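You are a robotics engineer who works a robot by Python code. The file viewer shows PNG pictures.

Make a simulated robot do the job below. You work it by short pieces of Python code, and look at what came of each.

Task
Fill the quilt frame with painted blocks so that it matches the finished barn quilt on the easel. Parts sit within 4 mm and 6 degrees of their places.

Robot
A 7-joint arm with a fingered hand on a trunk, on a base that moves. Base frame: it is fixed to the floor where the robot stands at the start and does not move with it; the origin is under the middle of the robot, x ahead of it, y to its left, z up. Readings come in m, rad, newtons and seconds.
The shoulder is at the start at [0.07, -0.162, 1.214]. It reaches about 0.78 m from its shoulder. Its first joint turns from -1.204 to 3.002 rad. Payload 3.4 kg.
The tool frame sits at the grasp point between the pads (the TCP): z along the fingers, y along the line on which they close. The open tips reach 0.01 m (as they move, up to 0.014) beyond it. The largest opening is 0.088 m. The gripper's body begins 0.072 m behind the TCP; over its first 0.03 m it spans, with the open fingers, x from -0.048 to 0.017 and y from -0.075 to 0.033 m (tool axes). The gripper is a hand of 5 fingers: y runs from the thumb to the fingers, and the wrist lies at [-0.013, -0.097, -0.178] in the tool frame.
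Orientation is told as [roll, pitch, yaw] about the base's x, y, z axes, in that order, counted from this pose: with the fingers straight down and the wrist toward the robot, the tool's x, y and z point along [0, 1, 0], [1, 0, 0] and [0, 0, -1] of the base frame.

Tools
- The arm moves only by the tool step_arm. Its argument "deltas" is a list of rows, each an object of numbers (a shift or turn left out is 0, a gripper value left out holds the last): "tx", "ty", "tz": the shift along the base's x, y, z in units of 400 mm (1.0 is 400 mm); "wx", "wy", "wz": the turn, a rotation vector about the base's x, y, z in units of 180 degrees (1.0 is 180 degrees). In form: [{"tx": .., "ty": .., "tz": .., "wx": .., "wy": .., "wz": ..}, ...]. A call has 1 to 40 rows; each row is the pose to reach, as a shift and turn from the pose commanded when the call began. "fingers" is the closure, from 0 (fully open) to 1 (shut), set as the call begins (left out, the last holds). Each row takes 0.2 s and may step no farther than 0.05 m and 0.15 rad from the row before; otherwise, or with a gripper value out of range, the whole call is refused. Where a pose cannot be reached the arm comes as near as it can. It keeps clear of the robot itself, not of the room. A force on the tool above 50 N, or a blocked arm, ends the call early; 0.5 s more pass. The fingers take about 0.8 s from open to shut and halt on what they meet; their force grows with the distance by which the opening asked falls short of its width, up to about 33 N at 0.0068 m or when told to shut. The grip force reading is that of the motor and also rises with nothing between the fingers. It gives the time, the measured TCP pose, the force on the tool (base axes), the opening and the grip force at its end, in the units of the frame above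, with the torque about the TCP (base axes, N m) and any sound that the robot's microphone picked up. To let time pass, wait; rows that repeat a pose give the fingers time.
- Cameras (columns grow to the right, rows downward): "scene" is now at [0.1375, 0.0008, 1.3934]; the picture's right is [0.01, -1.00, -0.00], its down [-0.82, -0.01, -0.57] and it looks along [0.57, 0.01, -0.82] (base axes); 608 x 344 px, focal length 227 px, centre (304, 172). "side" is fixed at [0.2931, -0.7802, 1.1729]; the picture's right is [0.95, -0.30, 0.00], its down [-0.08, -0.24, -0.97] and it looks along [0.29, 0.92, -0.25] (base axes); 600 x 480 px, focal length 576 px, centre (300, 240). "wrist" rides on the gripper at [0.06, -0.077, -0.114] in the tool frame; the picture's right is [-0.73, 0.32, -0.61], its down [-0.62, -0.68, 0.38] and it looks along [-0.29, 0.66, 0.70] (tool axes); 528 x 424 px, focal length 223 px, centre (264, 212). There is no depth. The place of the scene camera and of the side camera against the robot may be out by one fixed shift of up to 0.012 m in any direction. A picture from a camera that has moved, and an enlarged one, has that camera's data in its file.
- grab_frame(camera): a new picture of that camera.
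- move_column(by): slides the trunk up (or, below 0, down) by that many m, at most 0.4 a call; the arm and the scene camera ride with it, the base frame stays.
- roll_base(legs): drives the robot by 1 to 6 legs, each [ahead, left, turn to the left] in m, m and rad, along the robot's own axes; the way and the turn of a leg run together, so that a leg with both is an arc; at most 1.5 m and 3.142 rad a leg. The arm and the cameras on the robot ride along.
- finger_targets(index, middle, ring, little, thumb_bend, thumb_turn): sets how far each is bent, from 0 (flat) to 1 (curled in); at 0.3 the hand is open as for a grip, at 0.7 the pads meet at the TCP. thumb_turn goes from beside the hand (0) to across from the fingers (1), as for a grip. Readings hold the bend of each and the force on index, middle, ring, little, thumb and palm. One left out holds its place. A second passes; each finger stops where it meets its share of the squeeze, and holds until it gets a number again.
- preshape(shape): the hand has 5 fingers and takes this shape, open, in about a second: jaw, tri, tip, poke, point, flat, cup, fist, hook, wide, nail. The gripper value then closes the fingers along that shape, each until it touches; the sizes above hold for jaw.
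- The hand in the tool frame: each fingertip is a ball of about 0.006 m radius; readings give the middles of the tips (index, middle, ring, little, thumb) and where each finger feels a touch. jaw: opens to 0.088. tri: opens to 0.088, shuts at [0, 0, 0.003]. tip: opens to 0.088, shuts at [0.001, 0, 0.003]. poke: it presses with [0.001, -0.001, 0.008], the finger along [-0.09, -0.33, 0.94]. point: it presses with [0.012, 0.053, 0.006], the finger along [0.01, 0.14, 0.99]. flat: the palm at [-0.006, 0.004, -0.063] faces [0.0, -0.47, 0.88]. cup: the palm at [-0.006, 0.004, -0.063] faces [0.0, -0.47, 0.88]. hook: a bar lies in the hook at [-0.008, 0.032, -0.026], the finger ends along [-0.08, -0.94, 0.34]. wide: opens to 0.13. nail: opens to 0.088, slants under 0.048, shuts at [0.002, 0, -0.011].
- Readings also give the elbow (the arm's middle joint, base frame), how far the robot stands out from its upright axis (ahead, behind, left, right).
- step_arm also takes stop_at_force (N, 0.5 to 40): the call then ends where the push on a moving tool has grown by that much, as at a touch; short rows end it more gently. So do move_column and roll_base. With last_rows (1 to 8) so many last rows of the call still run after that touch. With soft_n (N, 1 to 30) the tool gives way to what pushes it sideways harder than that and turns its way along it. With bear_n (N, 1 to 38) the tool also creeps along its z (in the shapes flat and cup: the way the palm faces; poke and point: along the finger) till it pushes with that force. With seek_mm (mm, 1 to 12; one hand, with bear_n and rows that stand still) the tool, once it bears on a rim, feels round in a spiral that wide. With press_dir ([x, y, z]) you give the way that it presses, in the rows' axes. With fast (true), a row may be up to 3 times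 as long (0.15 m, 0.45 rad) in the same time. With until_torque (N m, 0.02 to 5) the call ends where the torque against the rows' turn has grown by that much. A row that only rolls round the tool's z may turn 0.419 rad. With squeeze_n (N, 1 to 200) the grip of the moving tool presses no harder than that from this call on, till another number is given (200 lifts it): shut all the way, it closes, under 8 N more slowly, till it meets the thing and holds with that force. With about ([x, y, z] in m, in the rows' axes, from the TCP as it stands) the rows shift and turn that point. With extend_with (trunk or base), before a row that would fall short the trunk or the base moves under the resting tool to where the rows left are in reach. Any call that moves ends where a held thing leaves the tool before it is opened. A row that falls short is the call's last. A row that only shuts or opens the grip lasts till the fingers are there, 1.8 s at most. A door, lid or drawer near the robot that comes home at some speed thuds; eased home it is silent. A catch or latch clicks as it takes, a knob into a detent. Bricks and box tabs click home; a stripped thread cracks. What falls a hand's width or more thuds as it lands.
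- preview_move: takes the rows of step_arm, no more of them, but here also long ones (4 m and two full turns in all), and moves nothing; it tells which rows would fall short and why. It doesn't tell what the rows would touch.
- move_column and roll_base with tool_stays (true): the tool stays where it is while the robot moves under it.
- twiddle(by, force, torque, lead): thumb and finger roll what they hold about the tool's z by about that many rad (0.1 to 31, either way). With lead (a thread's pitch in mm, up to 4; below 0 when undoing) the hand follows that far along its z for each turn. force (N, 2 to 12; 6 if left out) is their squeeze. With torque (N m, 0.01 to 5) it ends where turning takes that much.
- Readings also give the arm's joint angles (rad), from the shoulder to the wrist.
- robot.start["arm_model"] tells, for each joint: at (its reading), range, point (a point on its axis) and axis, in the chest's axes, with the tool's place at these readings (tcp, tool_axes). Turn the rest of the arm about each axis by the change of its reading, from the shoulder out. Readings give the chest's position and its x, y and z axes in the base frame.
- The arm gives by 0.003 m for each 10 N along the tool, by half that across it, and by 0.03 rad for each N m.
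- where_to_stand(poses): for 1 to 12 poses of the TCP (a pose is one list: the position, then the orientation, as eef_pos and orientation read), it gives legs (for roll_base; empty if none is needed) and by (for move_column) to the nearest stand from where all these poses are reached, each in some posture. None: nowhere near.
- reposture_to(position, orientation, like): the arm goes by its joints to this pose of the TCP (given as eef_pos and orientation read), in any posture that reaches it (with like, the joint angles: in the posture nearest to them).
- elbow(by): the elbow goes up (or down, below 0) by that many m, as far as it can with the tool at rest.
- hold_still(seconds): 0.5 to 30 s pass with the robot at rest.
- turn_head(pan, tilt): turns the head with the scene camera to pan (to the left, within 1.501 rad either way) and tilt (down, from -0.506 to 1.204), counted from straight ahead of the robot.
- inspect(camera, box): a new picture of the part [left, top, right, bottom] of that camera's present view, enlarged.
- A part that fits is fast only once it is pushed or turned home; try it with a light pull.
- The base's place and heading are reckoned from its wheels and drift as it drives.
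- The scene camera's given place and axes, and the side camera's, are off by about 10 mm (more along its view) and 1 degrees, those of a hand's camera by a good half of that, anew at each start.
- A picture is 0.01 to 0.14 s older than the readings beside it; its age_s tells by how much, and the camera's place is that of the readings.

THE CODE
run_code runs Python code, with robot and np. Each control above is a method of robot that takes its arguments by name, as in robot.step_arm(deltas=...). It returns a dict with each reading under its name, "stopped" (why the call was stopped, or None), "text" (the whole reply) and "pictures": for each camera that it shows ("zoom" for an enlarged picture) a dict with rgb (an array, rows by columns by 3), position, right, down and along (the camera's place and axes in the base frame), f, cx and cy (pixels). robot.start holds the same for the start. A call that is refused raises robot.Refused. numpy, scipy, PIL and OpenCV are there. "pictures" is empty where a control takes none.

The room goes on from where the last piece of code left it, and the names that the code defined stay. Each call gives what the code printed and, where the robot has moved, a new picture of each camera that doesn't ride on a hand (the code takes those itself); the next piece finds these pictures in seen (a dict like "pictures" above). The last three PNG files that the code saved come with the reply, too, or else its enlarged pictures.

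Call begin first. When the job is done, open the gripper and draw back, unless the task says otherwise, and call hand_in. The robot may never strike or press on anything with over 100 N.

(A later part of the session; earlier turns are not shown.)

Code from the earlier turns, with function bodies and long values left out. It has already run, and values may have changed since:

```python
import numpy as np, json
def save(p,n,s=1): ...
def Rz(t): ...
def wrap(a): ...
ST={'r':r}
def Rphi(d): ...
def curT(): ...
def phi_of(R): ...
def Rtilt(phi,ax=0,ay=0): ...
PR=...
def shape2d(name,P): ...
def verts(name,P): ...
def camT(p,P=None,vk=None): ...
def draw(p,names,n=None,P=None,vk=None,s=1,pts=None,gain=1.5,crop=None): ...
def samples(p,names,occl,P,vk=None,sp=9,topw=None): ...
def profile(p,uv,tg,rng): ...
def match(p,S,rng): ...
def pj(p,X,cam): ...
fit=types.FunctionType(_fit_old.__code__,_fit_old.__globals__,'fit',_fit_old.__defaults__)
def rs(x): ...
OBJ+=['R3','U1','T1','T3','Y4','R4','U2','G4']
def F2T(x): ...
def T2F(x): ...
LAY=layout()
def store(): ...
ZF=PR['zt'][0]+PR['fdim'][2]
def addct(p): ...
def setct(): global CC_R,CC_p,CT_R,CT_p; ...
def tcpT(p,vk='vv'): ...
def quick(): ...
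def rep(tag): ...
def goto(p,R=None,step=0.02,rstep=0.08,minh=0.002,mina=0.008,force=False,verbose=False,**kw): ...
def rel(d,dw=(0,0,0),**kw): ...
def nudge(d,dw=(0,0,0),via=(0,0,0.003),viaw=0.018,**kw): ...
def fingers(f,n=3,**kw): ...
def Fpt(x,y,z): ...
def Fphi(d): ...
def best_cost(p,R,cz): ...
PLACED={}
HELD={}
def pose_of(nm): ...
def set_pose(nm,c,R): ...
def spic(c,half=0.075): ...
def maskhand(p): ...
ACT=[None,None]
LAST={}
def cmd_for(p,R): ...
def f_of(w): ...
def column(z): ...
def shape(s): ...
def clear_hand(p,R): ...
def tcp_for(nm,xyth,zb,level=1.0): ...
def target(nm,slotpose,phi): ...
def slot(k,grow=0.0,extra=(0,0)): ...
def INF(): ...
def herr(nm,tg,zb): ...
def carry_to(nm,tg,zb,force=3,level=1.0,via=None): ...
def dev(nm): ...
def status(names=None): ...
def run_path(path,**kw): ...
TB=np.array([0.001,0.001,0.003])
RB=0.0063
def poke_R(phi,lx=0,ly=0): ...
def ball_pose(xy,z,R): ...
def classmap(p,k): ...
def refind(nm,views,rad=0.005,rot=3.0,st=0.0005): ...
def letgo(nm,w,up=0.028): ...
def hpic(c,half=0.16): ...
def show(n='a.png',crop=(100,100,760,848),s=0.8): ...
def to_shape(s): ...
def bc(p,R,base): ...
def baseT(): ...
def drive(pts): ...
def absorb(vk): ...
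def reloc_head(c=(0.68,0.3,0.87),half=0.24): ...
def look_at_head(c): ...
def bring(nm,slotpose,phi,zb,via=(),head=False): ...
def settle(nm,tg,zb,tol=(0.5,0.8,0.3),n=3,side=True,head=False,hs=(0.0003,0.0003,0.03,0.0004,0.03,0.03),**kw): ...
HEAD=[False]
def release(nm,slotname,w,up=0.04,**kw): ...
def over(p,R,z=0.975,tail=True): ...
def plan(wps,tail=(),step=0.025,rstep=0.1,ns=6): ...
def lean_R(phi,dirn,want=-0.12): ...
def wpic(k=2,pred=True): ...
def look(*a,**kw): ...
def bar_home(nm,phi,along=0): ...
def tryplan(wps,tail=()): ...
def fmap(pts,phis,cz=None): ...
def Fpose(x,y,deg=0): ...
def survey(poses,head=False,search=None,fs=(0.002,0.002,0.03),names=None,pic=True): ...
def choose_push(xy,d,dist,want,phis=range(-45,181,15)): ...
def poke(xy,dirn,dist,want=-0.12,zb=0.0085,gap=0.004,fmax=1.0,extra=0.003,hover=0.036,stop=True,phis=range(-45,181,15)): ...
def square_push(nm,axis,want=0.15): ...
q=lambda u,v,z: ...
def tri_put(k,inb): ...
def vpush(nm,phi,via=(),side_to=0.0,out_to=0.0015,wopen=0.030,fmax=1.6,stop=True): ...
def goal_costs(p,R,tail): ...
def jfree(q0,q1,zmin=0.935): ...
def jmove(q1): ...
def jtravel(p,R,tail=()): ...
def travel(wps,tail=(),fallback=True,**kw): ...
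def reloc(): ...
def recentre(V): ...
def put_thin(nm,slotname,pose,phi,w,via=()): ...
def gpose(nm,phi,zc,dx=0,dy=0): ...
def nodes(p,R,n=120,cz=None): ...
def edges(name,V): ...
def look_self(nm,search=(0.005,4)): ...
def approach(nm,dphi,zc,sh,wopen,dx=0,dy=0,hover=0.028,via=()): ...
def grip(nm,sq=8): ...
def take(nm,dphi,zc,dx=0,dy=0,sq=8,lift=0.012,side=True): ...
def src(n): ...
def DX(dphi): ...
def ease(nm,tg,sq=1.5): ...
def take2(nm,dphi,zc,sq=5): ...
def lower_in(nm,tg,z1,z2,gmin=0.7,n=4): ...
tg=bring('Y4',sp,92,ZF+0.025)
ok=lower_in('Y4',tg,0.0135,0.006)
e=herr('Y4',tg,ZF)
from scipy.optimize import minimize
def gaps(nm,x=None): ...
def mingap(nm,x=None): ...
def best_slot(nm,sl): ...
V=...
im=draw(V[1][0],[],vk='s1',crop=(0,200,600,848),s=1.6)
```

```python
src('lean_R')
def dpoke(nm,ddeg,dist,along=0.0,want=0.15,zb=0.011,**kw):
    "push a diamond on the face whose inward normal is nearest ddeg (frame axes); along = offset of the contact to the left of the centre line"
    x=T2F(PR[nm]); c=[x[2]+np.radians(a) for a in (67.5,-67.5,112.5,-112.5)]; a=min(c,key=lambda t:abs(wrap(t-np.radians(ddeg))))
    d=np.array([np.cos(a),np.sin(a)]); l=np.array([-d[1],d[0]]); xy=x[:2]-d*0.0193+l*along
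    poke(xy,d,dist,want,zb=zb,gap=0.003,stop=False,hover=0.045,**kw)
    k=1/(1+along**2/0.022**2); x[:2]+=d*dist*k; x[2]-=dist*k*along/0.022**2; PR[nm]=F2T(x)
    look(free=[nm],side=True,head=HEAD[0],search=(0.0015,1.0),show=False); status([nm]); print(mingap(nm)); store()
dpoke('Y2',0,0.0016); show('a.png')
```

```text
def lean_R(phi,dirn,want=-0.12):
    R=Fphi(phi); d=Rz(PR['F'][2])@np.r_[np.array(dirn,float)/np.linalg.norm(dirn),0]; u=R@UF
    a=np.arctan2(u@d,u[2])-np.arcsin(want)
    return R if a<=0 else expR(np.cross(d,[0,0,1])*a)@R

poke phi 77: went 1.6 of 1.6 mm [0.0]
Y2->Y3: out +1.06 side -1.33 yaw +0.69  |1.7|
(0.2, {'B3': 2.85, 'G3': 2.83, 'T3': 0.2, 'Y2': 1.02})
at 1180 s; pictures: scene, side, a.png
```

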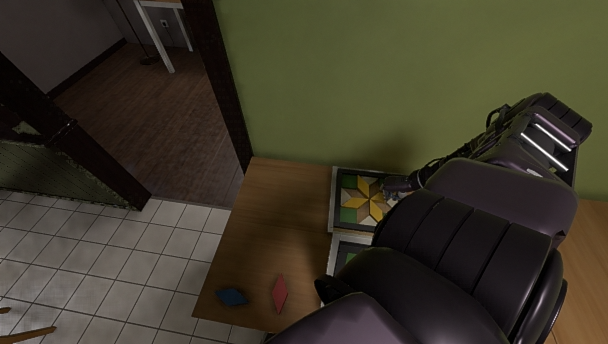

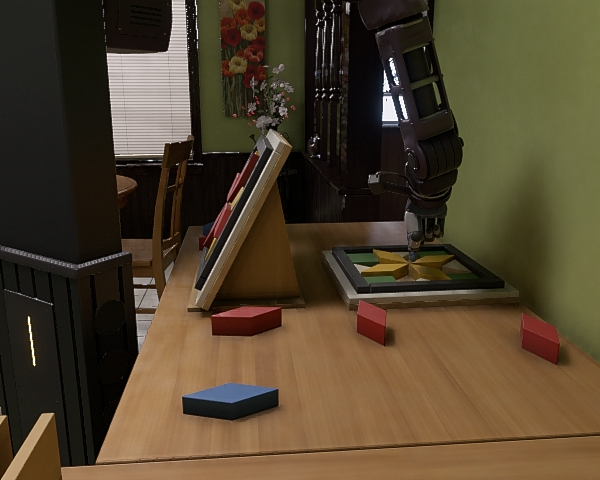

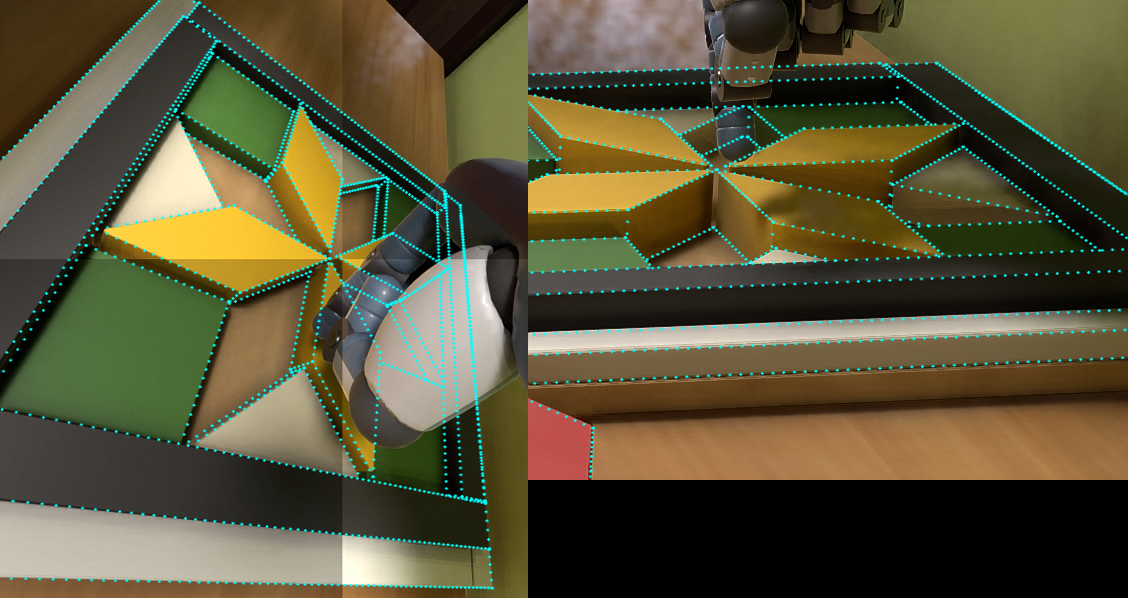

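```python
_samples0=samples; NOBOT=[True]
def samples(p,names,occl,P,vk=None,sp=9):
    S=_samples0(p,names,occl,P,vk,sp)
    if not NOBOT[0]: return S
    out=[]
    for s in S:
        if s['nm'] in PLACED and s['nm'][0] in 'YR':
            Vv=verts(s['nm'],P); z=Vv[:,2]; top=z>z.mean(); keep=top[s['A']]|top[s['B']]
            if np.ndim(keep)==0:
                if keep: out.append(s)
                continue
            if keep.sum()==0: continue
            n=len(keep); s={k:(v[keep] if isinstance(v,np.ndarray) and len(v)==n else v) for k,v in s.items()}
        out.append(s)
    return out
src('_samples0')
keep={k:PR[k].copy() for k in PR}
ys=['Y1','Y2','Y3','Y4']
for sub in ([0],[1],[2],[3,4],[0,1,2],[0,1,2,3,4]):
    for k in ys: PR[k]=keep[k].copy()
    PR['Y2']=F2T(LAY['Y3']+[-0.0013,-0.0019,0])
    res=fit([V[i] for i in sub],ys,{k:None for k in ys},occl=OBJ,rngs=(4,3,2),prior={k:(PR[k].copy(),(0.002,0.002,0.03)) for k in ys},verbose=False)
    print(sub,[np.round(dev(k),2).tolist() for k in ys],[res['st'].get(k) for k in ys])
```

```text
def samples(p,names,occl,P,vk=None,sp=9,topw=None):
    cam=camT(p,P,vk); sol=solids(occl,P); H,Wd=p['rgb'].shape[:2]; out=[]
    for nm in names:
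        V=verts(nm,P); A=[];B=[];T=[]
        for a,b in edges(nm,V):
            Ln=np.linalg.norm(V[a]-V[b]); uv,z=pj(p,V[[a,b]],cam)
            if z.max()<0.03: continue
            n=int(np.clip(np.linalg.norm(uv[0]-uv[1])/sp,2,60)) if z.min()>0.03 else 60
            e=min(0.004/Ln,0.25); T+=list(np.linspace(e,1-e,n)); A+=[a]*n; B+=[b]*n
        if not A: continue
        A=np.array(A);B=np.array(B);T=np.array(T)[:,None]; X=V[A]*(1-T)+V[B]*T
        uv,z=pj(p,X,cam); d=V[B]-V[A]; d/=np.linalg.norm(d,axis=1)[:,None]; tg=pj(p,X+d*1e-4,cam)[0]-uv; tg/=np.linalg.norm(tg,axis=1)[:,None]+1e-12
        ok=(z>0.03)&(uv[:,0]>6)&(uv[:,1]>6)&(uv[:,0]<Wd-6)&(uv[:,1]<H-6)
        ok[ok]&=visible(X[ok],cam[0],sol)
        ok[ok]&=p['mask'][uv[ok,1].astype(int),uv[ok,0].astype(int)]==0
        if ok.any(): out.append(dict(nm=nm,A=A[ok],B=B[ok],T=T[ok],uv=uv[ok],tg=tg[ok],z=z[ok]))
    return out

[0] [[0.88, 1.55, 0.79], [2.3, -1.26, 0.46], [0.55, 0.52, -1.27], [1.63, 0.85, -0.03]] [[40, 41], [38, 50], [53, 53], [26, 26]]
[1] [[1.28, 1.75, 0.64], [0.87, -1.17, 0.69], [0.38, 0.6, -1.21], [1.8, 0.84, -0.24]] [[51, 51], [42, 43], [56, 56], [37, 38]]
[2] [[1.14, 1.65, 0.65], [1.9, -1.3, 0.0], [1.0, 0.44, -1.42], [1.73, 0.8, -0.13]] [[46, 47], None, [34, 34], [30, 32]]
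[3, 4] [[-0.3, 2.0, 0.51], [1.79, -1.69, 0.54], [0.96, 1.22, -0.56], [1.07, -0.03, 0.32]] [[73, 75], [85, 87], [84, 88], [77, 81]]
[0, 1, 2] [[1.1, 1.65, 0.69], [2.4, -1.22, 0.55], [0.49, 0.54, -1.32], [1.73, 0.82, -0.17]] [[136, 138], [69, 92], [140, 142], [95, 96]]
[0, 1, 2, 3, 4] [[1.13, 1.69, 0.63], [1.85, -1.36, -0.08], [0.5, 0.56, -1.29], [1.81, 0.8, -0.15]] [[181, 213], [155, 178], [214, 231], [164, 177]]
at 1180 s; pictures: none, as the robot has not moved
```

```python
def fit6(V,ys,verbose=True):
    keep={k:PR[k].copy() for k in ys}
    for k in ys: PR[k]=np.r_[PR[k][:3],ZF,0,0]
    res=fit(V,ys,{k:None for k in ys},occl=OBJ,rngs=(5,4,3,2),prior={k:(PR[k].copy(),(0.002,0.002,0.03,0.002,0.05,0.05)) for k in ys},verbose=False); out={}
    for k in ys:
        x=PR[k].copy(); PR[k]=x[:3]; out[k]=x
        if verbose: print(k,PLACED[k],'dev',np.round(dev(k),2),'dz %.2f'%((x[3]-ZF)*1000),'tilt',np.round(np.degrees(x[4:]),2),res['st'].get(k))
        PR[k]=keep[k]
    return out
PR['Y2']=F2T(LAY['Y3']+[-0.0013,-0.0012,0.008])
o=fit6(V,ys); o=fit6(LAST['V'],ys)
c=pj(V[0][0],Fpt(0.02,-0.05,0.019)[None],camT(V[0][0],PR,'s0'))[0][0]; a=draw(V[0][0],OBJ,vk='s0',crop=(int(c[0]-110),int(c[1]-130),int(c[0]+110),int(c[1]+130)),s=3)
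c=pj(V[1][0],Fpt(0.02,-0.05,0.019)[None],camT(V[1][0],PR,'s1'))[0][0]; b=draw(V[1][0],OBJ,vk='s1',crop=(int(c[0]-110),int(c[1]-130),int(c[0]+110),int(c[1]+130)),s=3)
save(np.hstack([a,b]),'a.png')
```

```text
Y1 Y1 dev [1.21 1.62 0.77] dz -0.27 tilt [ 0.47 -0.27] [210, 214]
Y2 Y3 dev [ 0.69 -1.14  0.66] dz -0.32 tilt [ 0.42 -0.54] [175, 180]
Y3 Y2 dev [ 0.56  0.53 -1.29] dz -0.20 tilt [ 0.28 -0.19] [226, 231]
Y4 Y0 dev [ 1.61  0.88 -0.17] dz -0.25 tilt [ 0.47 -0.  ] [171, 176]
Y1 Y1 dev [1.21 1.57 0.82] dz -0.26 tilt [ 0.49 -0.1 ] [90, 92]
Y2 Y3 dev [ 0.3  -0.99  0.92] dz -0.42 tilt [ 0.39 -0.38] [90, 94]
Y3 Y2 dev [ 0.17  0.36 -1.44] dz -0.31 tilt [ 0.06 -0.47] [106, 109]
Y4 Y0 dev [ 2.69  1.1  -0.24] dz -0.29 tilt [-0.63 -0.87] [54, 58]
at 1180 s; pictures: a.png
```

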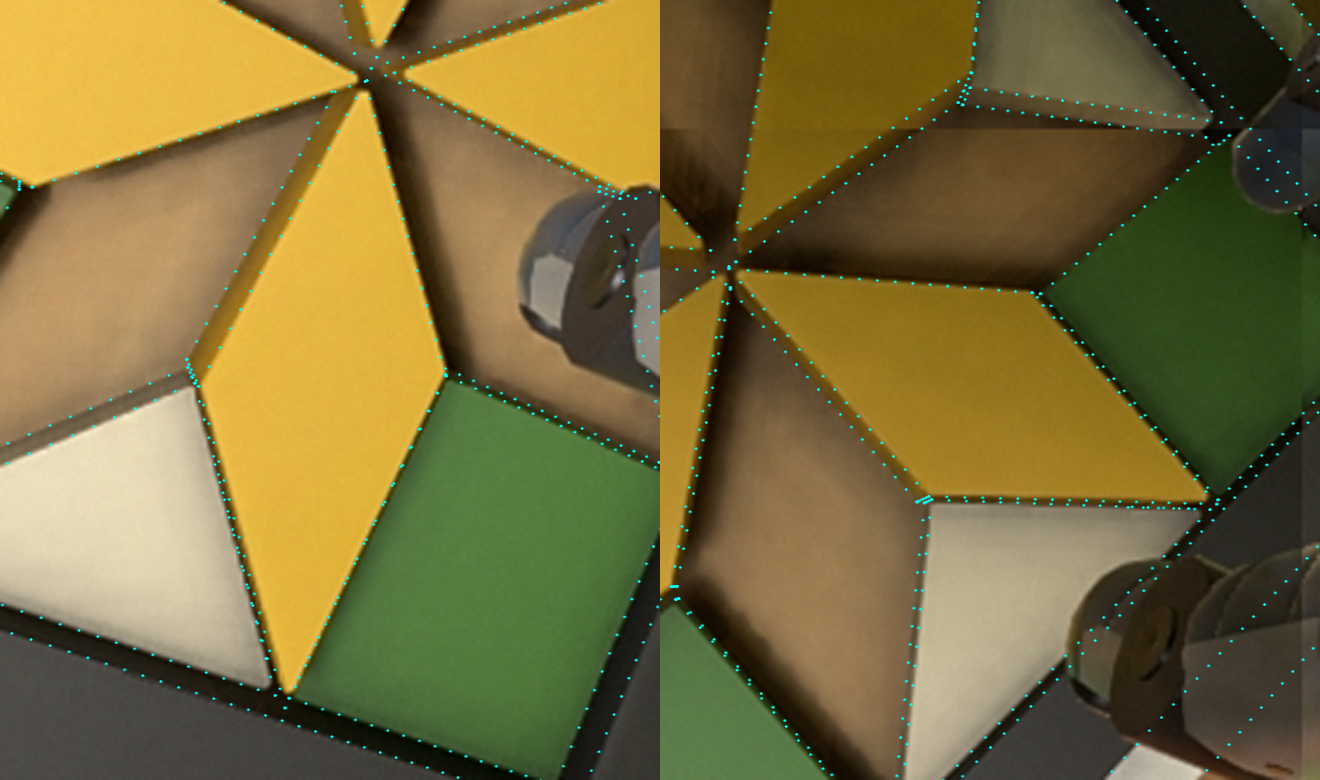

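```python
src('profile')
_match0=match
def samples(p,names,occl,P,vk=None,sp=9):
    S=_samples0(p,names,occl,P,vk,sp); out=[]; cam=camT(p,P,vk)
    for s in S:
        nm=s['nm']
        if NOBOT[0] and nm[0] in 'YRGT' and (nm in PLACED or nm in HELD):
            Vv=verts(nm,P); z=Vv[:,2]; top=z>z.mean()
            keep=(top[s['A']]|top[s['B']]) if nm in PLACED else np.ones(len(s['A']),bool)
            if keep.sum()==0: continue
            n=len(keep); s={k:(v[keep] if isinstance(v,np.ndarray) and len(v)==n else v) for k,v in s.items()}
            c=pj(p,Vv[top].mean(0)[None],cam)[0][0]; s['ctr']=c; s['top']=top[s['A']]&top[s['B']]
            s['room']=np.minimum(s['T'][:,0],1-s['T'][:,0])*np.linalg.norm(pj(p,Vv[s['A']],cam)[0]-pj(p,Vv[s['B']],cam)[0],axis=1)
        out.append(s)
    return out
def match(p,S,rng):
    _match0(p,S,rng)
    if 'top' not in S or not S['top'].any(): return
    r=np.ceil(rng)+1; s,g,nr=profile(p,S['uv'],S['tg'],r); depth=((S['uv']-S['ctr'])*nr).sum(1); sg=np.sign(depth)
    for j in np.where(S['top'])[0]:
        gg=g[j][::int(sg[j]) or 1]; lim=min(r,0.7*abs(depth[j]),0.5*S['room'][j])
        pk=np.where((gg[1:-1]>=gg[2:])&(gg[1:-1]>=gg[:-2])&(gg[1:-1]>max(0.05,0.2*gg.max()))&(s[1:-1]>-lim))[0]
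        if len(pk)==0: S['w'][j]=0; continue
        i=pk[0]+1; a,b,c=gg[i-1:i+2]; off=(s[i]+0.5*np.clip(0.5*(a-c)/(a-2*b+c-1e-9),-1,1))*sg[j]
        S['d'][j]=S['uv'][j]@nr[j]+off; S['off'][j]=off; S['w'][j]=np.clip((b-0.02)/0.08,0,1)
al=[k for k in PLACED if k[0] in 'YGT']
for start in ([-0.0013,-0.0022,0],[-0.0002,-0.0004,0]):
  for sub in ([0],[1],[0,1,2],[0,1,2,3,4]):
    for k in al: PR[k]=keep[k].copy()
    PR['Y2']=F2T(LAY['Y3']+start)
    res=fit([V[i] for i in sub],al,{k:None for k in al},occl=OBJ,rngs=(4,3,2),prior={k:(PR[k].copy(),(0.002,0.002,0.03)) for k in al},verbose=False)
    print(sub,[np.round(dev(k),2).tolist() for k in ys],[res['st'].get(k) for k in ys])
status(); print(res['st'])
```

```text
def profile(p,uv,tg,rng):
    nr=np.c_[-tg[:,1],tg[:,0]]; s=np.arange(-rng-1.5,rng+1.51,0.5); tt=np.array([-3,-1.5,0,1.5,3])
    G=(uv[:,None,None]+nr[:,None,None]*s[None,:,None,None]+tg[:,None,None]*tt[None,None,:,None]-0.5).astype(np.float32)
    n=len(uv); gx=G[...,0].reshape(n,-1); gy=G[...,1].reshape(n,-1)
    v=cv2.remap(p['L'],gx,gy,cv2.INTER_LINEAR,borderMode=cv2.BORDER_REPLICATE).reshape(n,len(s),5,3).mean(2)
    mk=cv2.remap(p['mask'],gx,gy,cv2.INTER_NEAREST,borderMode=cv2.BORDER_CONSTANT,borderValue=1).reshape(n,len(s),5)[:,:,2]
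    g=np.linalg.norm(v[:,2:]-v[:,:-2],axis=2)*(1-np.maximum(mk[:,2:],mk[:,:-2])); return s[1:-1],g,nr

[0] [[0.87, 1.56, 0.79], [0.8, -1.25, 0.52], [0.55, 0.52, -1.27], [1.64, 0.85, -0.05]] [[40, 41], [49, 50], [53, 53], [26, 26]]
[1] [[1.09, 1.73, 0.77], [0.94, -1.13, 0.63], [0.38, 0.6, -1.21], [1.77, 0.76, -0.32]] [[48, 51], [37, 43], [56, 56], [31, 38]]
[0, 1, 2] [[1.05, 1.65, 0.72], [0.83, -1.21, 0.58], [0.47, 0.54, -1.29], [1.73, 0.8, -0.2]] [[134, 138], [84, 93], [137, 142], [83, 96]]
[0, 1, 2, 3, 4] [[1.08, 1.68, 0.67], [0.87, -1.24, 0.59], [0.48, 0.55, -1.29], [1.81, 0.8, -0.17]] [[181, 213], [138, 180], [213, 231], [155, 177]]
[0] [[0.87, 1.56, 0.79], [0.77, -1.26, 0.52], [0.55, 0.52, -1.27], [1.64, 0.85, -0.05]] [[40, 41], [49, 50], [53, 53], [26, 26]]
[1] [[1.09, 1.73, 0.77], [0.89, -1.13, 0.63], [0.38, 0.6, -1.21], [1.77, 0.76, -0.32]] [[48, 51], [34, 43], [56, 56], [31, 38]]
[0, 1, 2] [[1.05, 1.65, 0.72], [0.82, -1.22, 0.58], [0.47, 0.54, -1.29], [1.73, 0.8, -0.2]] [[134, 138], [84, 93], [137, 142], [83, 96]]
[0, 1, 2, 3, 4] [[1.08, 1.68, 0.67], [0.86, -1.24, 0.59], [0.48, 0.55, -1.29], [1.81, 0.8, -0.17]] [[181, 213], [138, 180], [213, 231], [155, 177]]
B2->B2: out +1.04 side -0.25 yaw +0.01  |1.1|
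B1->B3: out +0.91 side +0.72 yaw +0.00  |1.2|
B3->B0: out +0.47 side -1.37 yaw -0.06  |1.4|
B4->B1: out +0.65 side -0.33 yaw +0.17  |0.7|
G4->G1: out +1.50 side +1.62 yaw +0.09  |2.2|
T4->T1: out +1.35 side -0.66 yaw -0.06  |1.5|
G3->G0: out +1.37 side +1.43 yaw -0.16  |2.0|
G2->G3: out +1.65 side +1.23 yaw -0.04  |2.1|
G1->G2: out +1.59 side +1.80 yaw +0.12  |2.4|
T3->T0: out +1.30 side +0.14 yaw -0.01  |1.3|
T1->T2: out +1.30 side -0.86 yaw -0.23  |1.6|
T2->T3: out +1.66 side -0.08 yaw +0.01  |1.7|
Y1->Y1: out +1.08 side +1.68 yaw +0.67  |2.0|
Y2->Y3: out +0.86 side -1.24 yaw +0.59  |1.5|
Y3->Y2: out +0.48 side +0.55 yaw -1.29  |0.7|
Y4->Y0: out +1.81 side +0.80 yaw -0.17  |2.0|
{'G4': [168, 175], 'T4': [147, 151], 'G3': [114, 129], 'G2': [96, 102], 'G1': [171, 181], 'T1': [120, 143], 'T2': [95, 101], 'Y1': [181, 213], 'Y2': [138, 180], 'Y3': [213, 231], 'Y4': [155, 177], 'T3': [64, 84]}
at 1180 s; pictures: none, as the robot has not moved
```

```python
def cpoke(nm,ddeg,dist,along=0.0,want=0.15,zb=0.011,gap=0.003,maxextra=0.004,phis=range(-45,181,15)):
    x0=T2F(PR[nm]); c=[x0[2]+np.radians(a) for a in (67.5,-67.5,112.5,-112.5)]; a=min(c,key=lambda t:abs(wrap(t-np.radians(ddeg))))
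    d=np.array([np.cos(a),np.sin(a)]); l=np.array([-d[1],d[0]]); xy=x0[:2]-d*0.0193+l*along; s=xy-d*(RB+gap); dT=Rz(PR['F'][2])@np.r_[d,0]
    to_shape('poke'); R=choose_push(xy,d,dist,want,phis); look(show=False)
    if LAST['bad']: raise RuntimeError('poor fit')
    tb=np.array(ST['r']['fingertips'][0])*0.4+TB*0.6; p,Rc=cmd_for(Fpt(s[0],s[1],zb)-R@tb,R)
    r=goto(p,Rc,step=0.005,stop_at_force=2.5)
    if r['stopped'] or r['finger forces'][0]>0.5: print('touch on the way down',r['finger forces'],curT()[0][2]-ZF); rel([0,0,0.03]); raise RuntimeError('touch')
    def meas():
        look(free=[nm],side=True,show=False,search=None,fs=(0.001,0.001,0.02)); x=T2F(PR[nm]); return (x[:2]-x0[:2])@d-along*wrap(x[2]-x0[2])
    m0=meas(); go=gap+dist-0.0008; r=goto(p+dT*go,step=0.002,stop_at_force=3)
    while True:
        m=meas()-m0; b=T2F(np.r_[(ACT[0]+ACT[1]@tb)[:2],0])[:2]
        print('  go %.1f ball %.1f moved %.2f'%((go-gap)*1000,((b-xy)@d+RB)*1000,m*1000),r['finger forces'][0],LAST['res']['st'].get(nm),'ref %.2f'%(m0*1000))
        if m>dist-0.0004 or go>gap+dist+maxextra or r['stopped'] or r['finger forces'][0]>1.5: break
        st=dist-m if m>0.0003 else min(dist,0.0011); go+=st
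        r=goto(p+dT*go,stop_at_force=3) if st>0.00105 else run_path([(p+dT*(go-0.003),Rc)]*2+[(p+dT*go,Rc)]*2,stop_at_force=3)
    rel(-dT*0.004,step=0.004); rel([0,0,0.04-zb],step=0.012)
    look(free=[nm],side=True,head=HEAD[0],search=None,show=False); status([nm]); print(mingap(nm)); store()
cpoke('Y2',0,0.0016); show('a.png')
```

```text
go 0.8 ball 0.6 moved 0.84 0.2 [48, 58] ref -0.12
  go 1.6 ball 1.6 moved 2.14 0.0 [49, 57] ref -0.12
Y2->Y3: out +0.71 side +1.09 yaw +0.18  |1.3|
(0.9, {'B3': 3.03, 'G3': 0.9, 'T3': 2.35, 'Y2': 3.54, 'Y0': 4.29})
at 1187 s; pictures: scene, side, a.png
```

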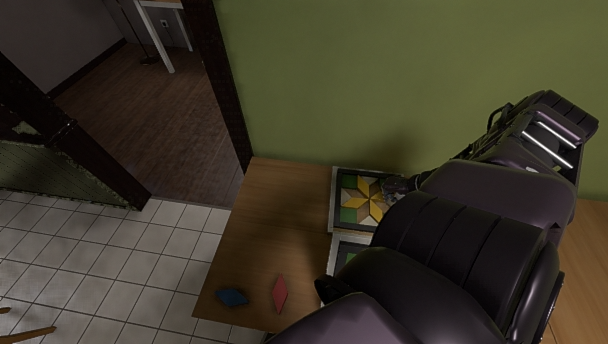

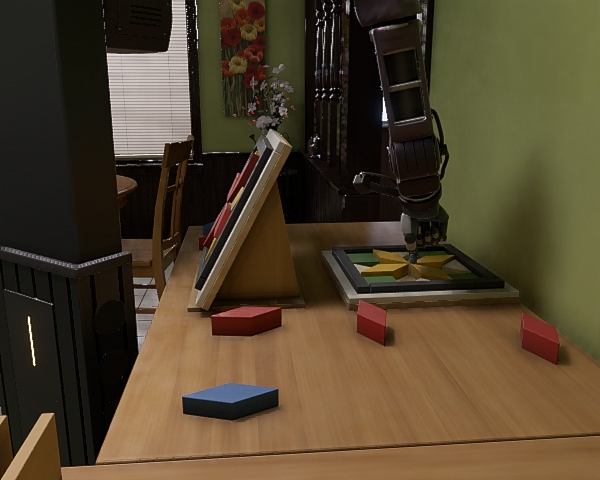

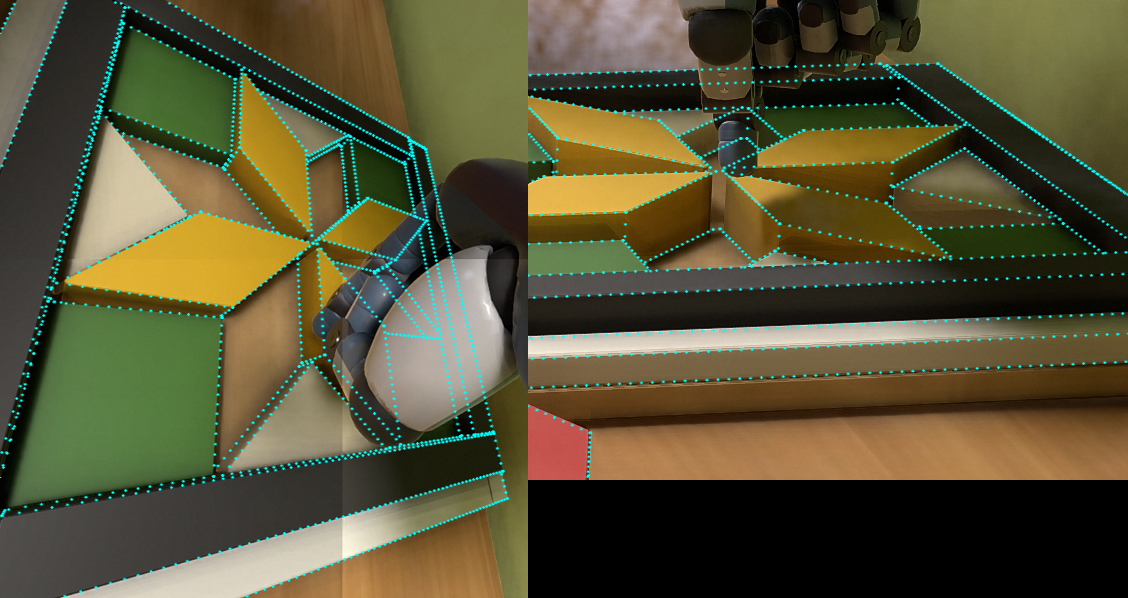

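```python
for s_ in ('R0','R1','R2','R3'): best_slot('R4',s_)
for n in ('Y1','Y2','Y3','Y4'): print(n,mingap(n))
```

```text
R0 offset [ 1.21 -0.26 -0.01] (1.18, {'B0': 1.98, 'G3': 2.28, 'T0': 1.22, 'Y3': 1.18, 'Y2': 5.63, 'Y0': 1.84})
R1 offset [ 0.2   0.09 -0.17] (1.43, {'B1': 3.54, 'T1': 1.43, 'G0': 2.01, 'Y1': 2.02, 'Y3': 5.08, 'Y2': 5.54, 'Y0': 1.44})
R2 offset [-1.11  0.44 -0.23] (0.73, {'B2': 2.79, 'G1': 1.75, 'T2': 0.76, 'Y1': 0.73, 'Y2': 1.65})
R3 offset [-0.35 -1.37 -0.86] (1.13, {'B3': 2.59, 'G2': 1.43, 'T3': 1.15, 'Y3': 1.43, 'Y2': 1.13})
Y1 (0.36, {'B1': 2.47, 'G1': 0.36, 'T1': 2.61, 'Y2': 5.38, 'Y0': 5.41})
Y2 (0.9, {'B3': 3.03, 'G3': 0.9, 'T3': 2.35, 'Y2': 3.54, 'Y0': 4.29})
Y3 (1.58, {'B2': 2.94, 'G2': 1.96, 'T2': 1.58, 'Y1': 5.38, 'Y3': 3.54})
Y4 (0.85, {'B0': 1.41, 'G0': 1.6, 'T0': 0.85, 'Y1': 5.41, 'Y3': 4.29})
at 1187 s; pictures: none, as the robot has not moved
```

```python
cpoke('Y1',45,0.0009,along=0.002); show('b.png')
for s_ in ('R1','R2'): best_slot('R4',s_)
```

```text
go 0.1 ball 1.0 moved 0.04 0.0 [12, 22] ref 0.46
  go 1.0 ball 1.8 moved 0.49 0.1 [12, 23] ref 0.46
  go 1.4 ball 2.0 moved 0.58 0.1 [19, 24] ref 0.46
Y1->Y1: out +3.22 side +1.69 yaw -0.05  |3.6|
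(0.1, {'B1': 0.1, 'G1': 0.8, 'T1': 1.2})
R1 offset [-0.09 -0.2  -0.17] (1.43, {'B1': 3.82, 'T1': 1.43, 'G0': 2.3, 'Y1': 2.32, 'Y3': 4.93, 'Y2': 5.16, 'Y0': 1.44})
R2 offset [-0.03  0.49 -0.23] (1.53, {'B2': 3.87, 'G1': 1.71, 'T2': 1.55, 'Y1': 1.53, 'Y3': 5.32, 'Y2': 1.7, 'Y0': 5.88})
at 1200 s; pictures: scene, side, b.png
```

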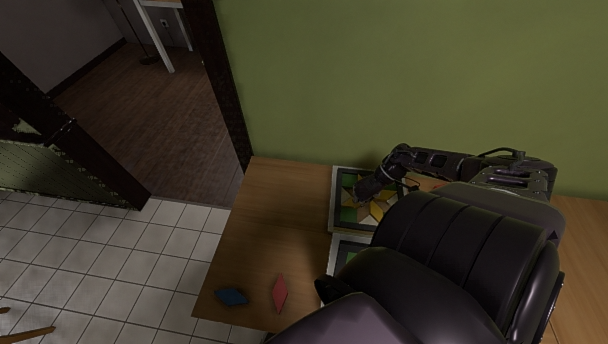

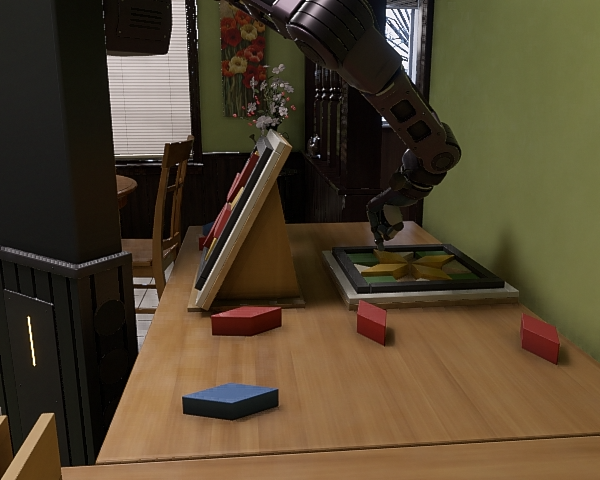

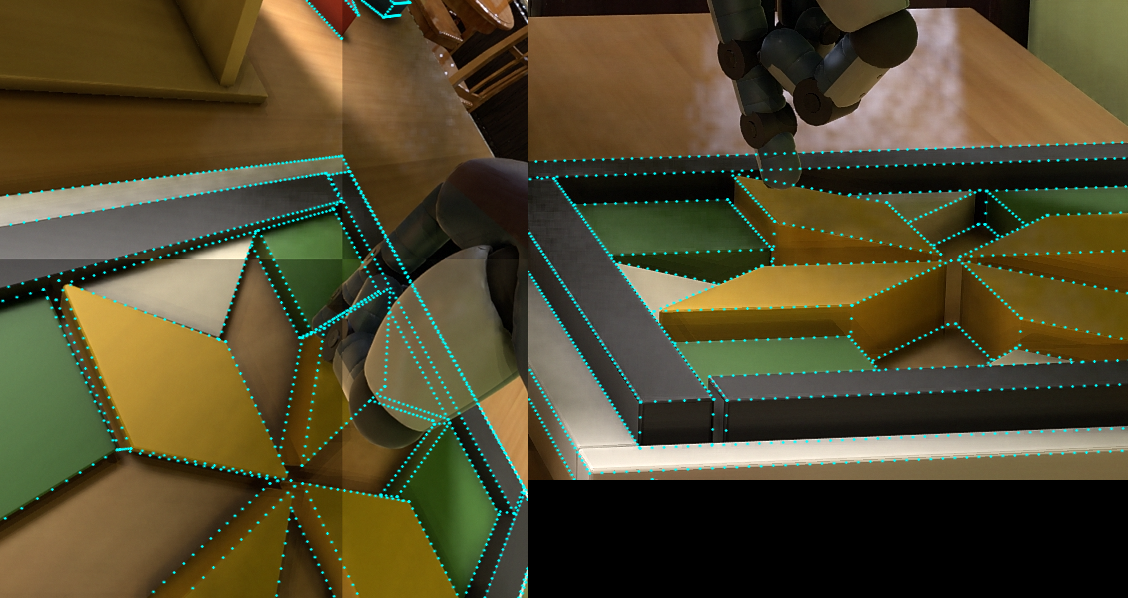

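```python
to_shape('tri')
SV=[([0.70,0.25,1.02],Rtilt(85,18,0)),([0.72,0.16,1.02],Rtilt(20,15,10))]
V=survey(SV,head=False)
for s_ in ('R0','R1','R2','R3'): best_slot('R4',s_)
for n in ('Y1','Y2','Y3','Y4'): print(n,mingap(n))
def closeup(V,i,c,hw=130,s=3,objs=None):
    p,vk=V[i]; c=pj(p,np.array(c)[None],camT(p,PR,vk))[0][0]; H,W=p['rgb'].shape[:2]; x=int(np.clip(c[0]-hw,0,W-2*hw)); y=int(np.clip(c[1]-hw,0,H-2*hw))
    return draw(p,OBJ if objs is None else objs,vk=vk,crop=(x,y,x+2*hw,y+2*hw),s=s)
save(np.hstack([closeup(V,i,Fpt(-0.02,0.05,0.019)) for i in (0,1)]),'b.png')
```

```text
joint route [[-0.4, 1.85, -0.64, 1.77, -0.76, 0.27, 2.03]]
fit: n 3295 good 3280 inl 3017 rms 0.36
frame moved [0.02 0.08 0.04] views [[-0.2, -0.1, 0.3], [0.4, -0.2, -0.1]]
B2->B2: out +1.04 side -0.38 yaw -0.01  |1.1|
B1->B3: out +0.97 side +0.70 yaw -0.02  |1.2|
B3->B0: out +0.37 side -1.15 yaw +0.00  |1.2|
B4->B1: out +0.53 side -0.38 yaw +0.01  |0.7|
G4->G1: out +1.57 side +1.68 yaw +0.13  |2.3|
T4->T1: out +1.44 side -0.87 yaw -0.07  |1.7|
G3->G0: out +1.46 side +1.35 yaw -0.09  |2.0|
G2->G3: out +1.74 side +1.14 yaw +0.03  |2.1|
G1->G2: out +1.57 side +1.80 yaw +0.28  |2.4|
T3->T0: out +1.31 side +0.18 yaw -0.05  |1.3|
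T1->T2: out +1.38 side -1.06 yaw -0.18  |1.7|
T2->T3: out +1.61 side +0.07 yaw -0.04  |1.6|
Y1->Y1: out +1.59 side +1.10 yaw +0.42  |1.9|
Y2->Y3: out +1.07 side +1.16 yaw -0.22  |1.6|
Y3->Y2: out +0.38 side +0.59 yaw -1.26  |0.7|
Y4->Y0: out +1.82 side +0.76 yaw -0.15  |2.0|
{'F': [474, 557], 'B2': [275, 282], 'B1': [266, 273], 'B3': [168, 169], 'B4': [355, 358], 'G4': [138, 142], 'T4': [99, 107], 'G3': [91, 103], 'G2': [72, 76], 'G1': [154, 157], 'T3': [47, 67], 'T1': [97, 110], 'T2': [92, 103], 'Y1': [143, 168], 'Y2': [152, 182], 'Y3': [193, 204], 'Y4': [134, 154]}
R0 offset [ 1.14 -0.35 -0.22] (1.29, {'B0': 2.08, 'G3': 2.11, 'T0': 1.35, 'Y3': 1.29, 'Y2': 5.58, 'Y0': 1.86})
R1 offset [ 0.42  0.23 -0.15] (1.41, {'B1': 3.13, 'T1': 1.42, 'G0': 1.88, 'Y1': 1.88, 'Y3': 5.49, 'Y2': 5.74, 'Y0': 1.41})
R2 offset [-0.54  0.5  -0.18] (1.1, {'B2': 3.33, 'G1': 1.79, 'T2': 1.11, 'Y1': 1.1, 'Y2': 1.75})
R3 offset [-0.11 -1.18 -0.97] (1.18, {'B3': 2.87, 'G2': 1.49, 'T3': 1.18, 'Y3': 1.48, 'Y2': 1.19})
Y1 (1.21, {'B1': 1.84, 'G1': 1.21, 'T1': 2.08, 'Y2': 5.83, 'Y0': 5.05})
Y2 (0.85, {'B3': 2.62, 'G3': 0.85, 'T3': 1.88, 'Y2': 3.84, 'Y0': 4.4})
Y3 (1.85, {'B2': 3.04, 'G2': 1.85, 'T2': 1.86, 'Y1': 5.83, 'Y3': 3.84})
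Y4 (0.83, {'B0': 1.28, 'G0': 1.53, 'T0': 0.83, 'Y1': 5.05, 'Y3': 4.4})
at 1211 s; pictures: scene, side, a.png, b.png
```

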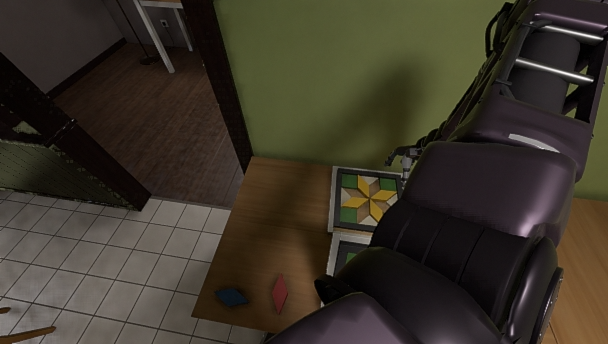

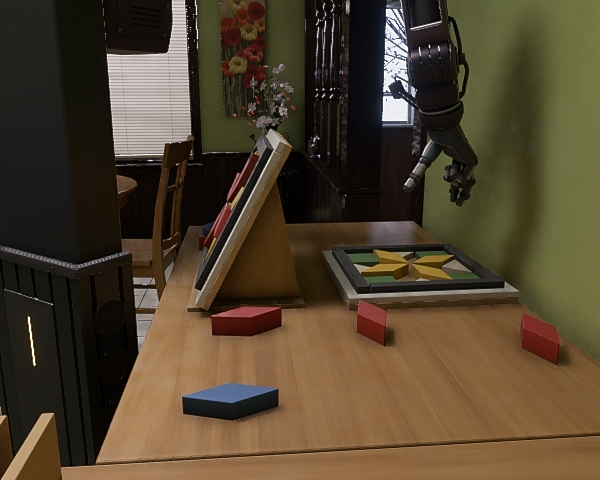

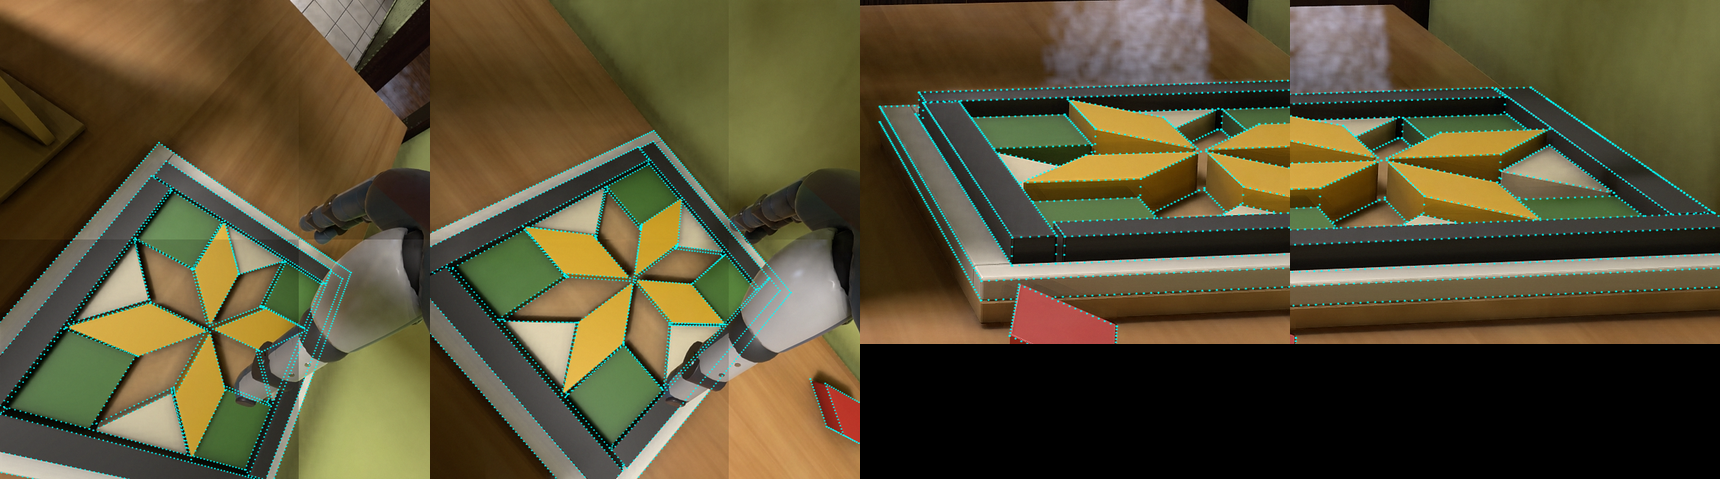

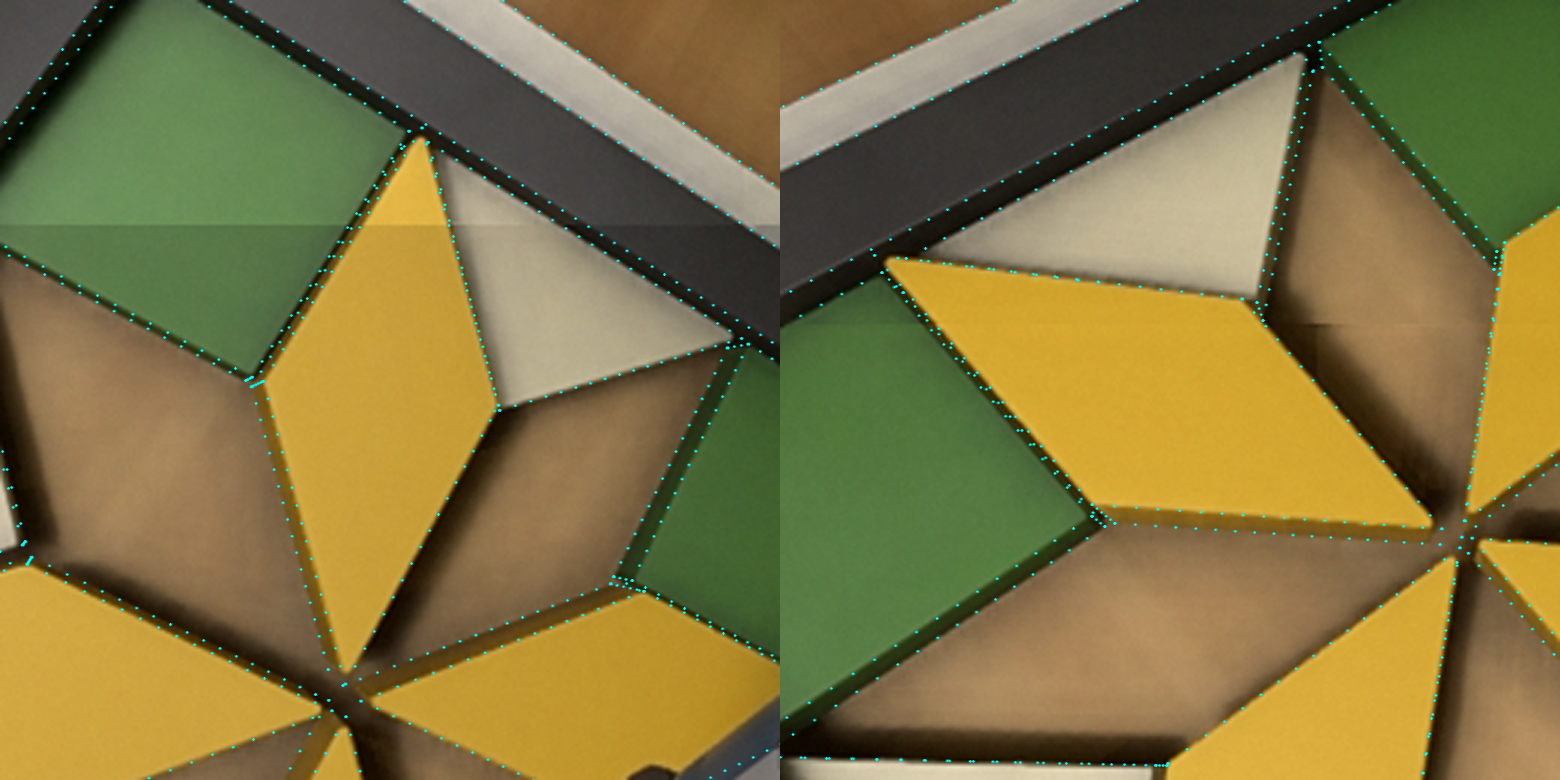

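```python
p,R=gpose('R4',np.degrees(PR['R4'][2])-112.5,0.0225,DX(-112.5)); print(p,phi_of(R),ST['r']['joint angles'],ST['r']['chest position'])
for cz in (1.36,1.40,1.44,1.48): print(cz,[best_cost(np.r_[p[:2],z],R,cz) for z in (0.975,0.92,p[2])],[best_cost(np.r_[Fpt(-0.048,0.02,0)[:2],z],Rphi(227),cz) for z in (0.975,0.92,0.9)])
tail=[(p+[0,0,0.048],R),(p,R)]
for via in ([([0.68,0.40,1.0],100),([0.56,0.50,1.0],180),([0.44,0.50,1.0],235)],[([0.68,0.40,1.0],0),([0.60,0.50,1.0],-60),([0.44,0.50,1.0],-100)]):
    tryplan(via+[(np.r_[p[:2],0.975],R)],tail)
Q,C=goal_costs(np.r_[p[:2],0.975],R,tail); o=np.argsort(C); print(np.round(np.c_[Q[o],C[o]][:60:6],2))
```

```text
[0.371  0.444  0.8836] -103.79887480724295 [-0.56, 1.953, -0.969, 1.695, 1.52, 0.368, 0.937] [0.2349, 0.2698, 1.3943]
1.36 [0.2, 0.2, 0.3] ['-', 0.8, 0.3]
1.4 [0.2, 0.2, 0.3] [1.0, 0.1, 0.1]
1.44 [0.2, 0.2, 0.2] [0.2, 0.0, 0.0]
1.48 [0.2, 0.1, 0.2] [0.0, 0.0, 0.0]
ok hand 0.062 q [ 1.3522  0.2744 -2.2857  1.9604 -1.4228  1.1425  1.1578] end [ 1.1122  0.2272 -2.2966  1.6373 -1.5146  1.1201  1.0069] maxjump 0.48 sum [2.7 1.7 2.7 1.1 3.6 1.5 3.5]
no continuous path at 21/45 [0.6364 0.4545 1.    ] phi -33
[[ 1.35  0.27 -2.29  1.96  1.72 -1.14 -1.98  0.3 ]
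 [ 1.29  0.32 -2.2   1.96  1.67 -1.23 -1.97  0.38]
 [ 1.44  0.19 -2.41  1.96  1.81 -1.01 -2.01  0.47]
 [ 1.49  0.13 -2.48  1.96  1.87 -0.92 -2.04  0.72]]
at 1211 s; pictures: none, as the robot has not moved
```

```python
column(1.45)
via=[([0.68,0.40,1.03],100),([0.56,0.50,1.0],180),([0.44,0.50,1.0],235)]
tryplan(via+[(np.r_[p[:2],0.975],R)],tail)
approach('R4',-112.5,0.0225,'tri',0.052,dx=DX(-112.5),via=via); show('b.png')
```

```text
ok hand 0.062 q [ 1.2041  0.2521 -2.2976  1.7745 -1.4908  1.1301  1.0735] end [ 0.9642  0.1775 -2.2898  1.3798 -1.5267  1.0989  0.8668] maxjump 0.52 sum [3.2 1.8 3.2 1.2 3.6 1.4 3.7]
self R4 d [ 0.11  1.01 -0.15] [60, 67] 
open 0.0513 q [1.023, 0.229, -2.264, 1.531, -1.557, 1.131, 0.949] clr [0.057 0.119]
at 1225 s; pictures: scene, side, b.png
```

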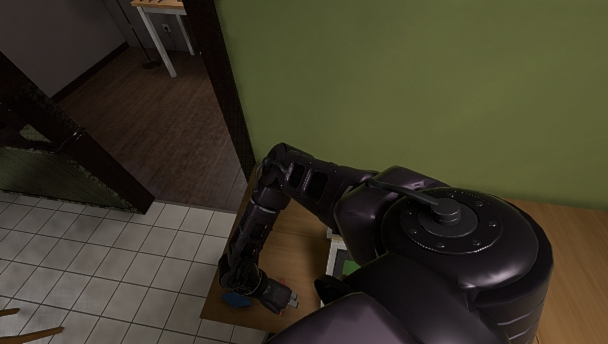

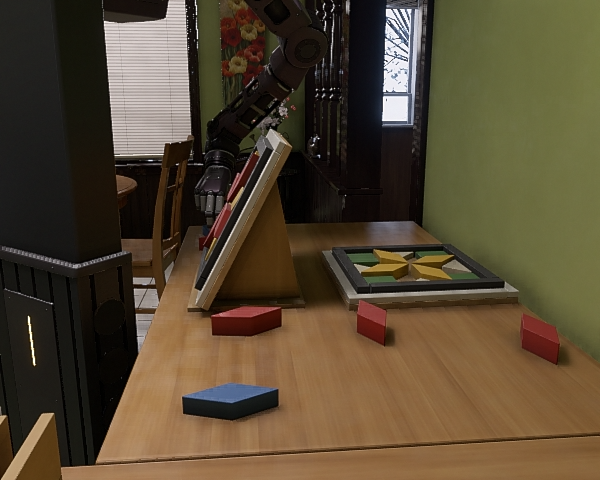

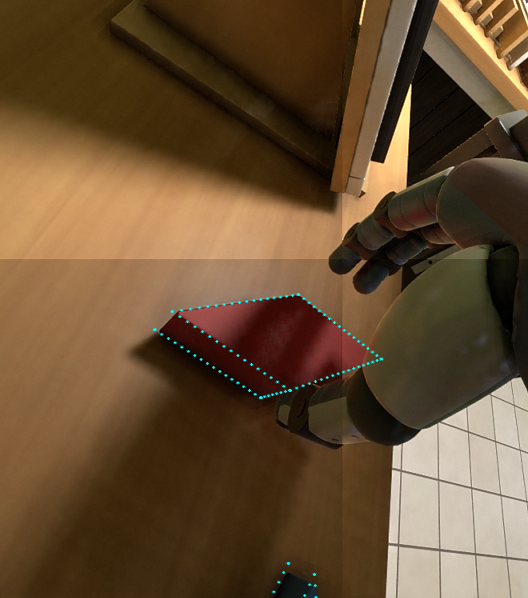

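```python
take2('R4',-112.5,0.0225,sq=6); show('a.png')
```

```text
self R4 d [-0.87 -0.48 -0.29] [58, 62] 
grip: opening 0.0353 force 5.8 [2.7, 2.5, 0.1, 0.0, 5.1, 0.0] F [-0.1, -0.34, -0.17]
self R4 d [ 0.37 -0.2  -0.48] [45, 54] 
in hand [ 3.1  0.1 12.3] yaw 112.11
self R4 held at [ 3.   0.  12.3] tilt [ 1.68 -0.15] [47, 53] 
lifted: opening 0.0353 [2.7, 2.5, 0.0, 0.0, 5.1, 0.0] ['touch: [[0.007, 0.0186, 0.003], [-0.0076, 0.0191, 0.003], -, -, [0.0002, -0.0199, 0.0023]]']
at 1231 s; pictures: scene, side, a.png
```

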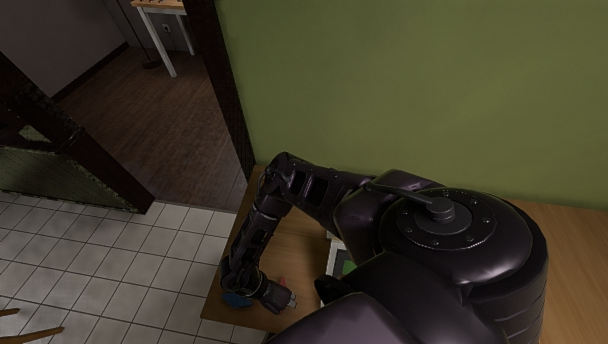

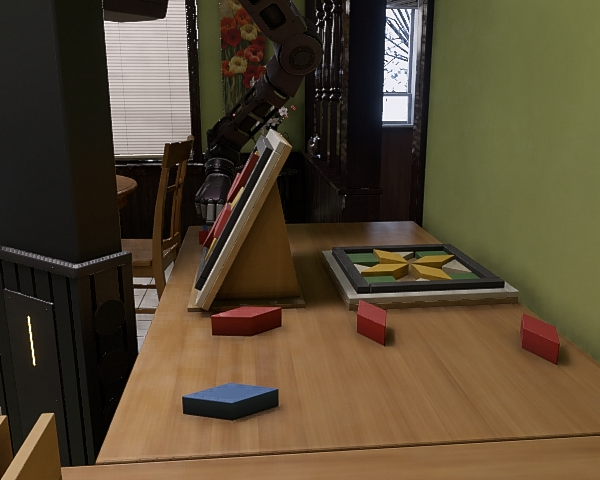

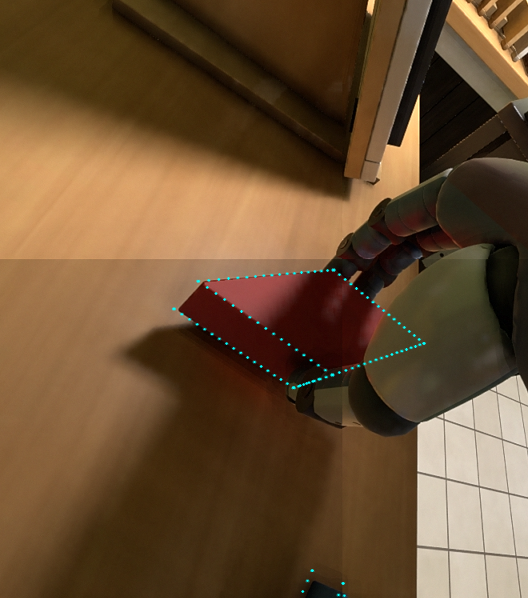

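```python
sp=best_slot('R4','R2')
tg=bring('R4',sp,227,ZF+0.026,via=[([0.46,0.48,1.0],245),([0.63,0.44,1.0],230)])
assert not LAST['bad']
ok=settle('R4',tg,ZF+0.022,tol=(0.5,1,0.4),n=3); print(mingap('R4'))
show('a.png')
```

```text
R2 offset [-0.54  0.5  -0.18] (1.1, {'B2': 3.33, 'G1': 1.79, 'T2': 1.11, 'Y1': 1.1, 'Y2': 1.75})
at [0.6505 0.2278 0.9262] phi -133.8 q [0.979, 1.023, -2.169, 1.171, -1.246, 1.107, 0.131] clr [0.077 0.105] chz 1.4515
look: off [ 0.7 -0.2  0.6] rot [ 0.02  0.12 -0.01] sd [0.04 0.03 0.07] inl [785 898] F [86, 86] | held R4 at [ 2.8  0.1 12.3] slip [-0.29  0.05 -0.02] [-0.21 -0.83 -0.39] tilt [0.44 0.89] [91, 134]
hover err [ 0.41 -0.04  0.63  0.35  0.44  0.89]
  R4 z22.0 err [-0.01 -0.09  0.21 -0.67  0.03  0.01] inhand [ 2.7  0.1 12.1] F [-0.1, -0.7, 0.3] ff [2.5 2.5 4.9] fit [89, 133] [86, 87]
  R4 z22.0 err [-0.38  0.4  -0.5   0.07 -0.03  0.11] inhand [ 2.7  0.1 12.2] F [0.3, 0.5, 0.2] ff [2.4 2.5 5. ] fit [87, 136] [84, 87]
  R4 z22.0 err [-0.39 -0.23  0.15  0.05  0.2   0.08] inhand [ 2.7  0.1 12.1] F [-0.3, 0.0, -0.8] ff [2.5 2.4 5. ] fit [91, 135] [83, 87]
(0.63, {'B2': 2.91, 'G1': 2.04, 'T2': 0.63, 'Y1': 1.54, 'Y2': 1.52})
at 1243 s; pictures: scene, side, a.png
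```

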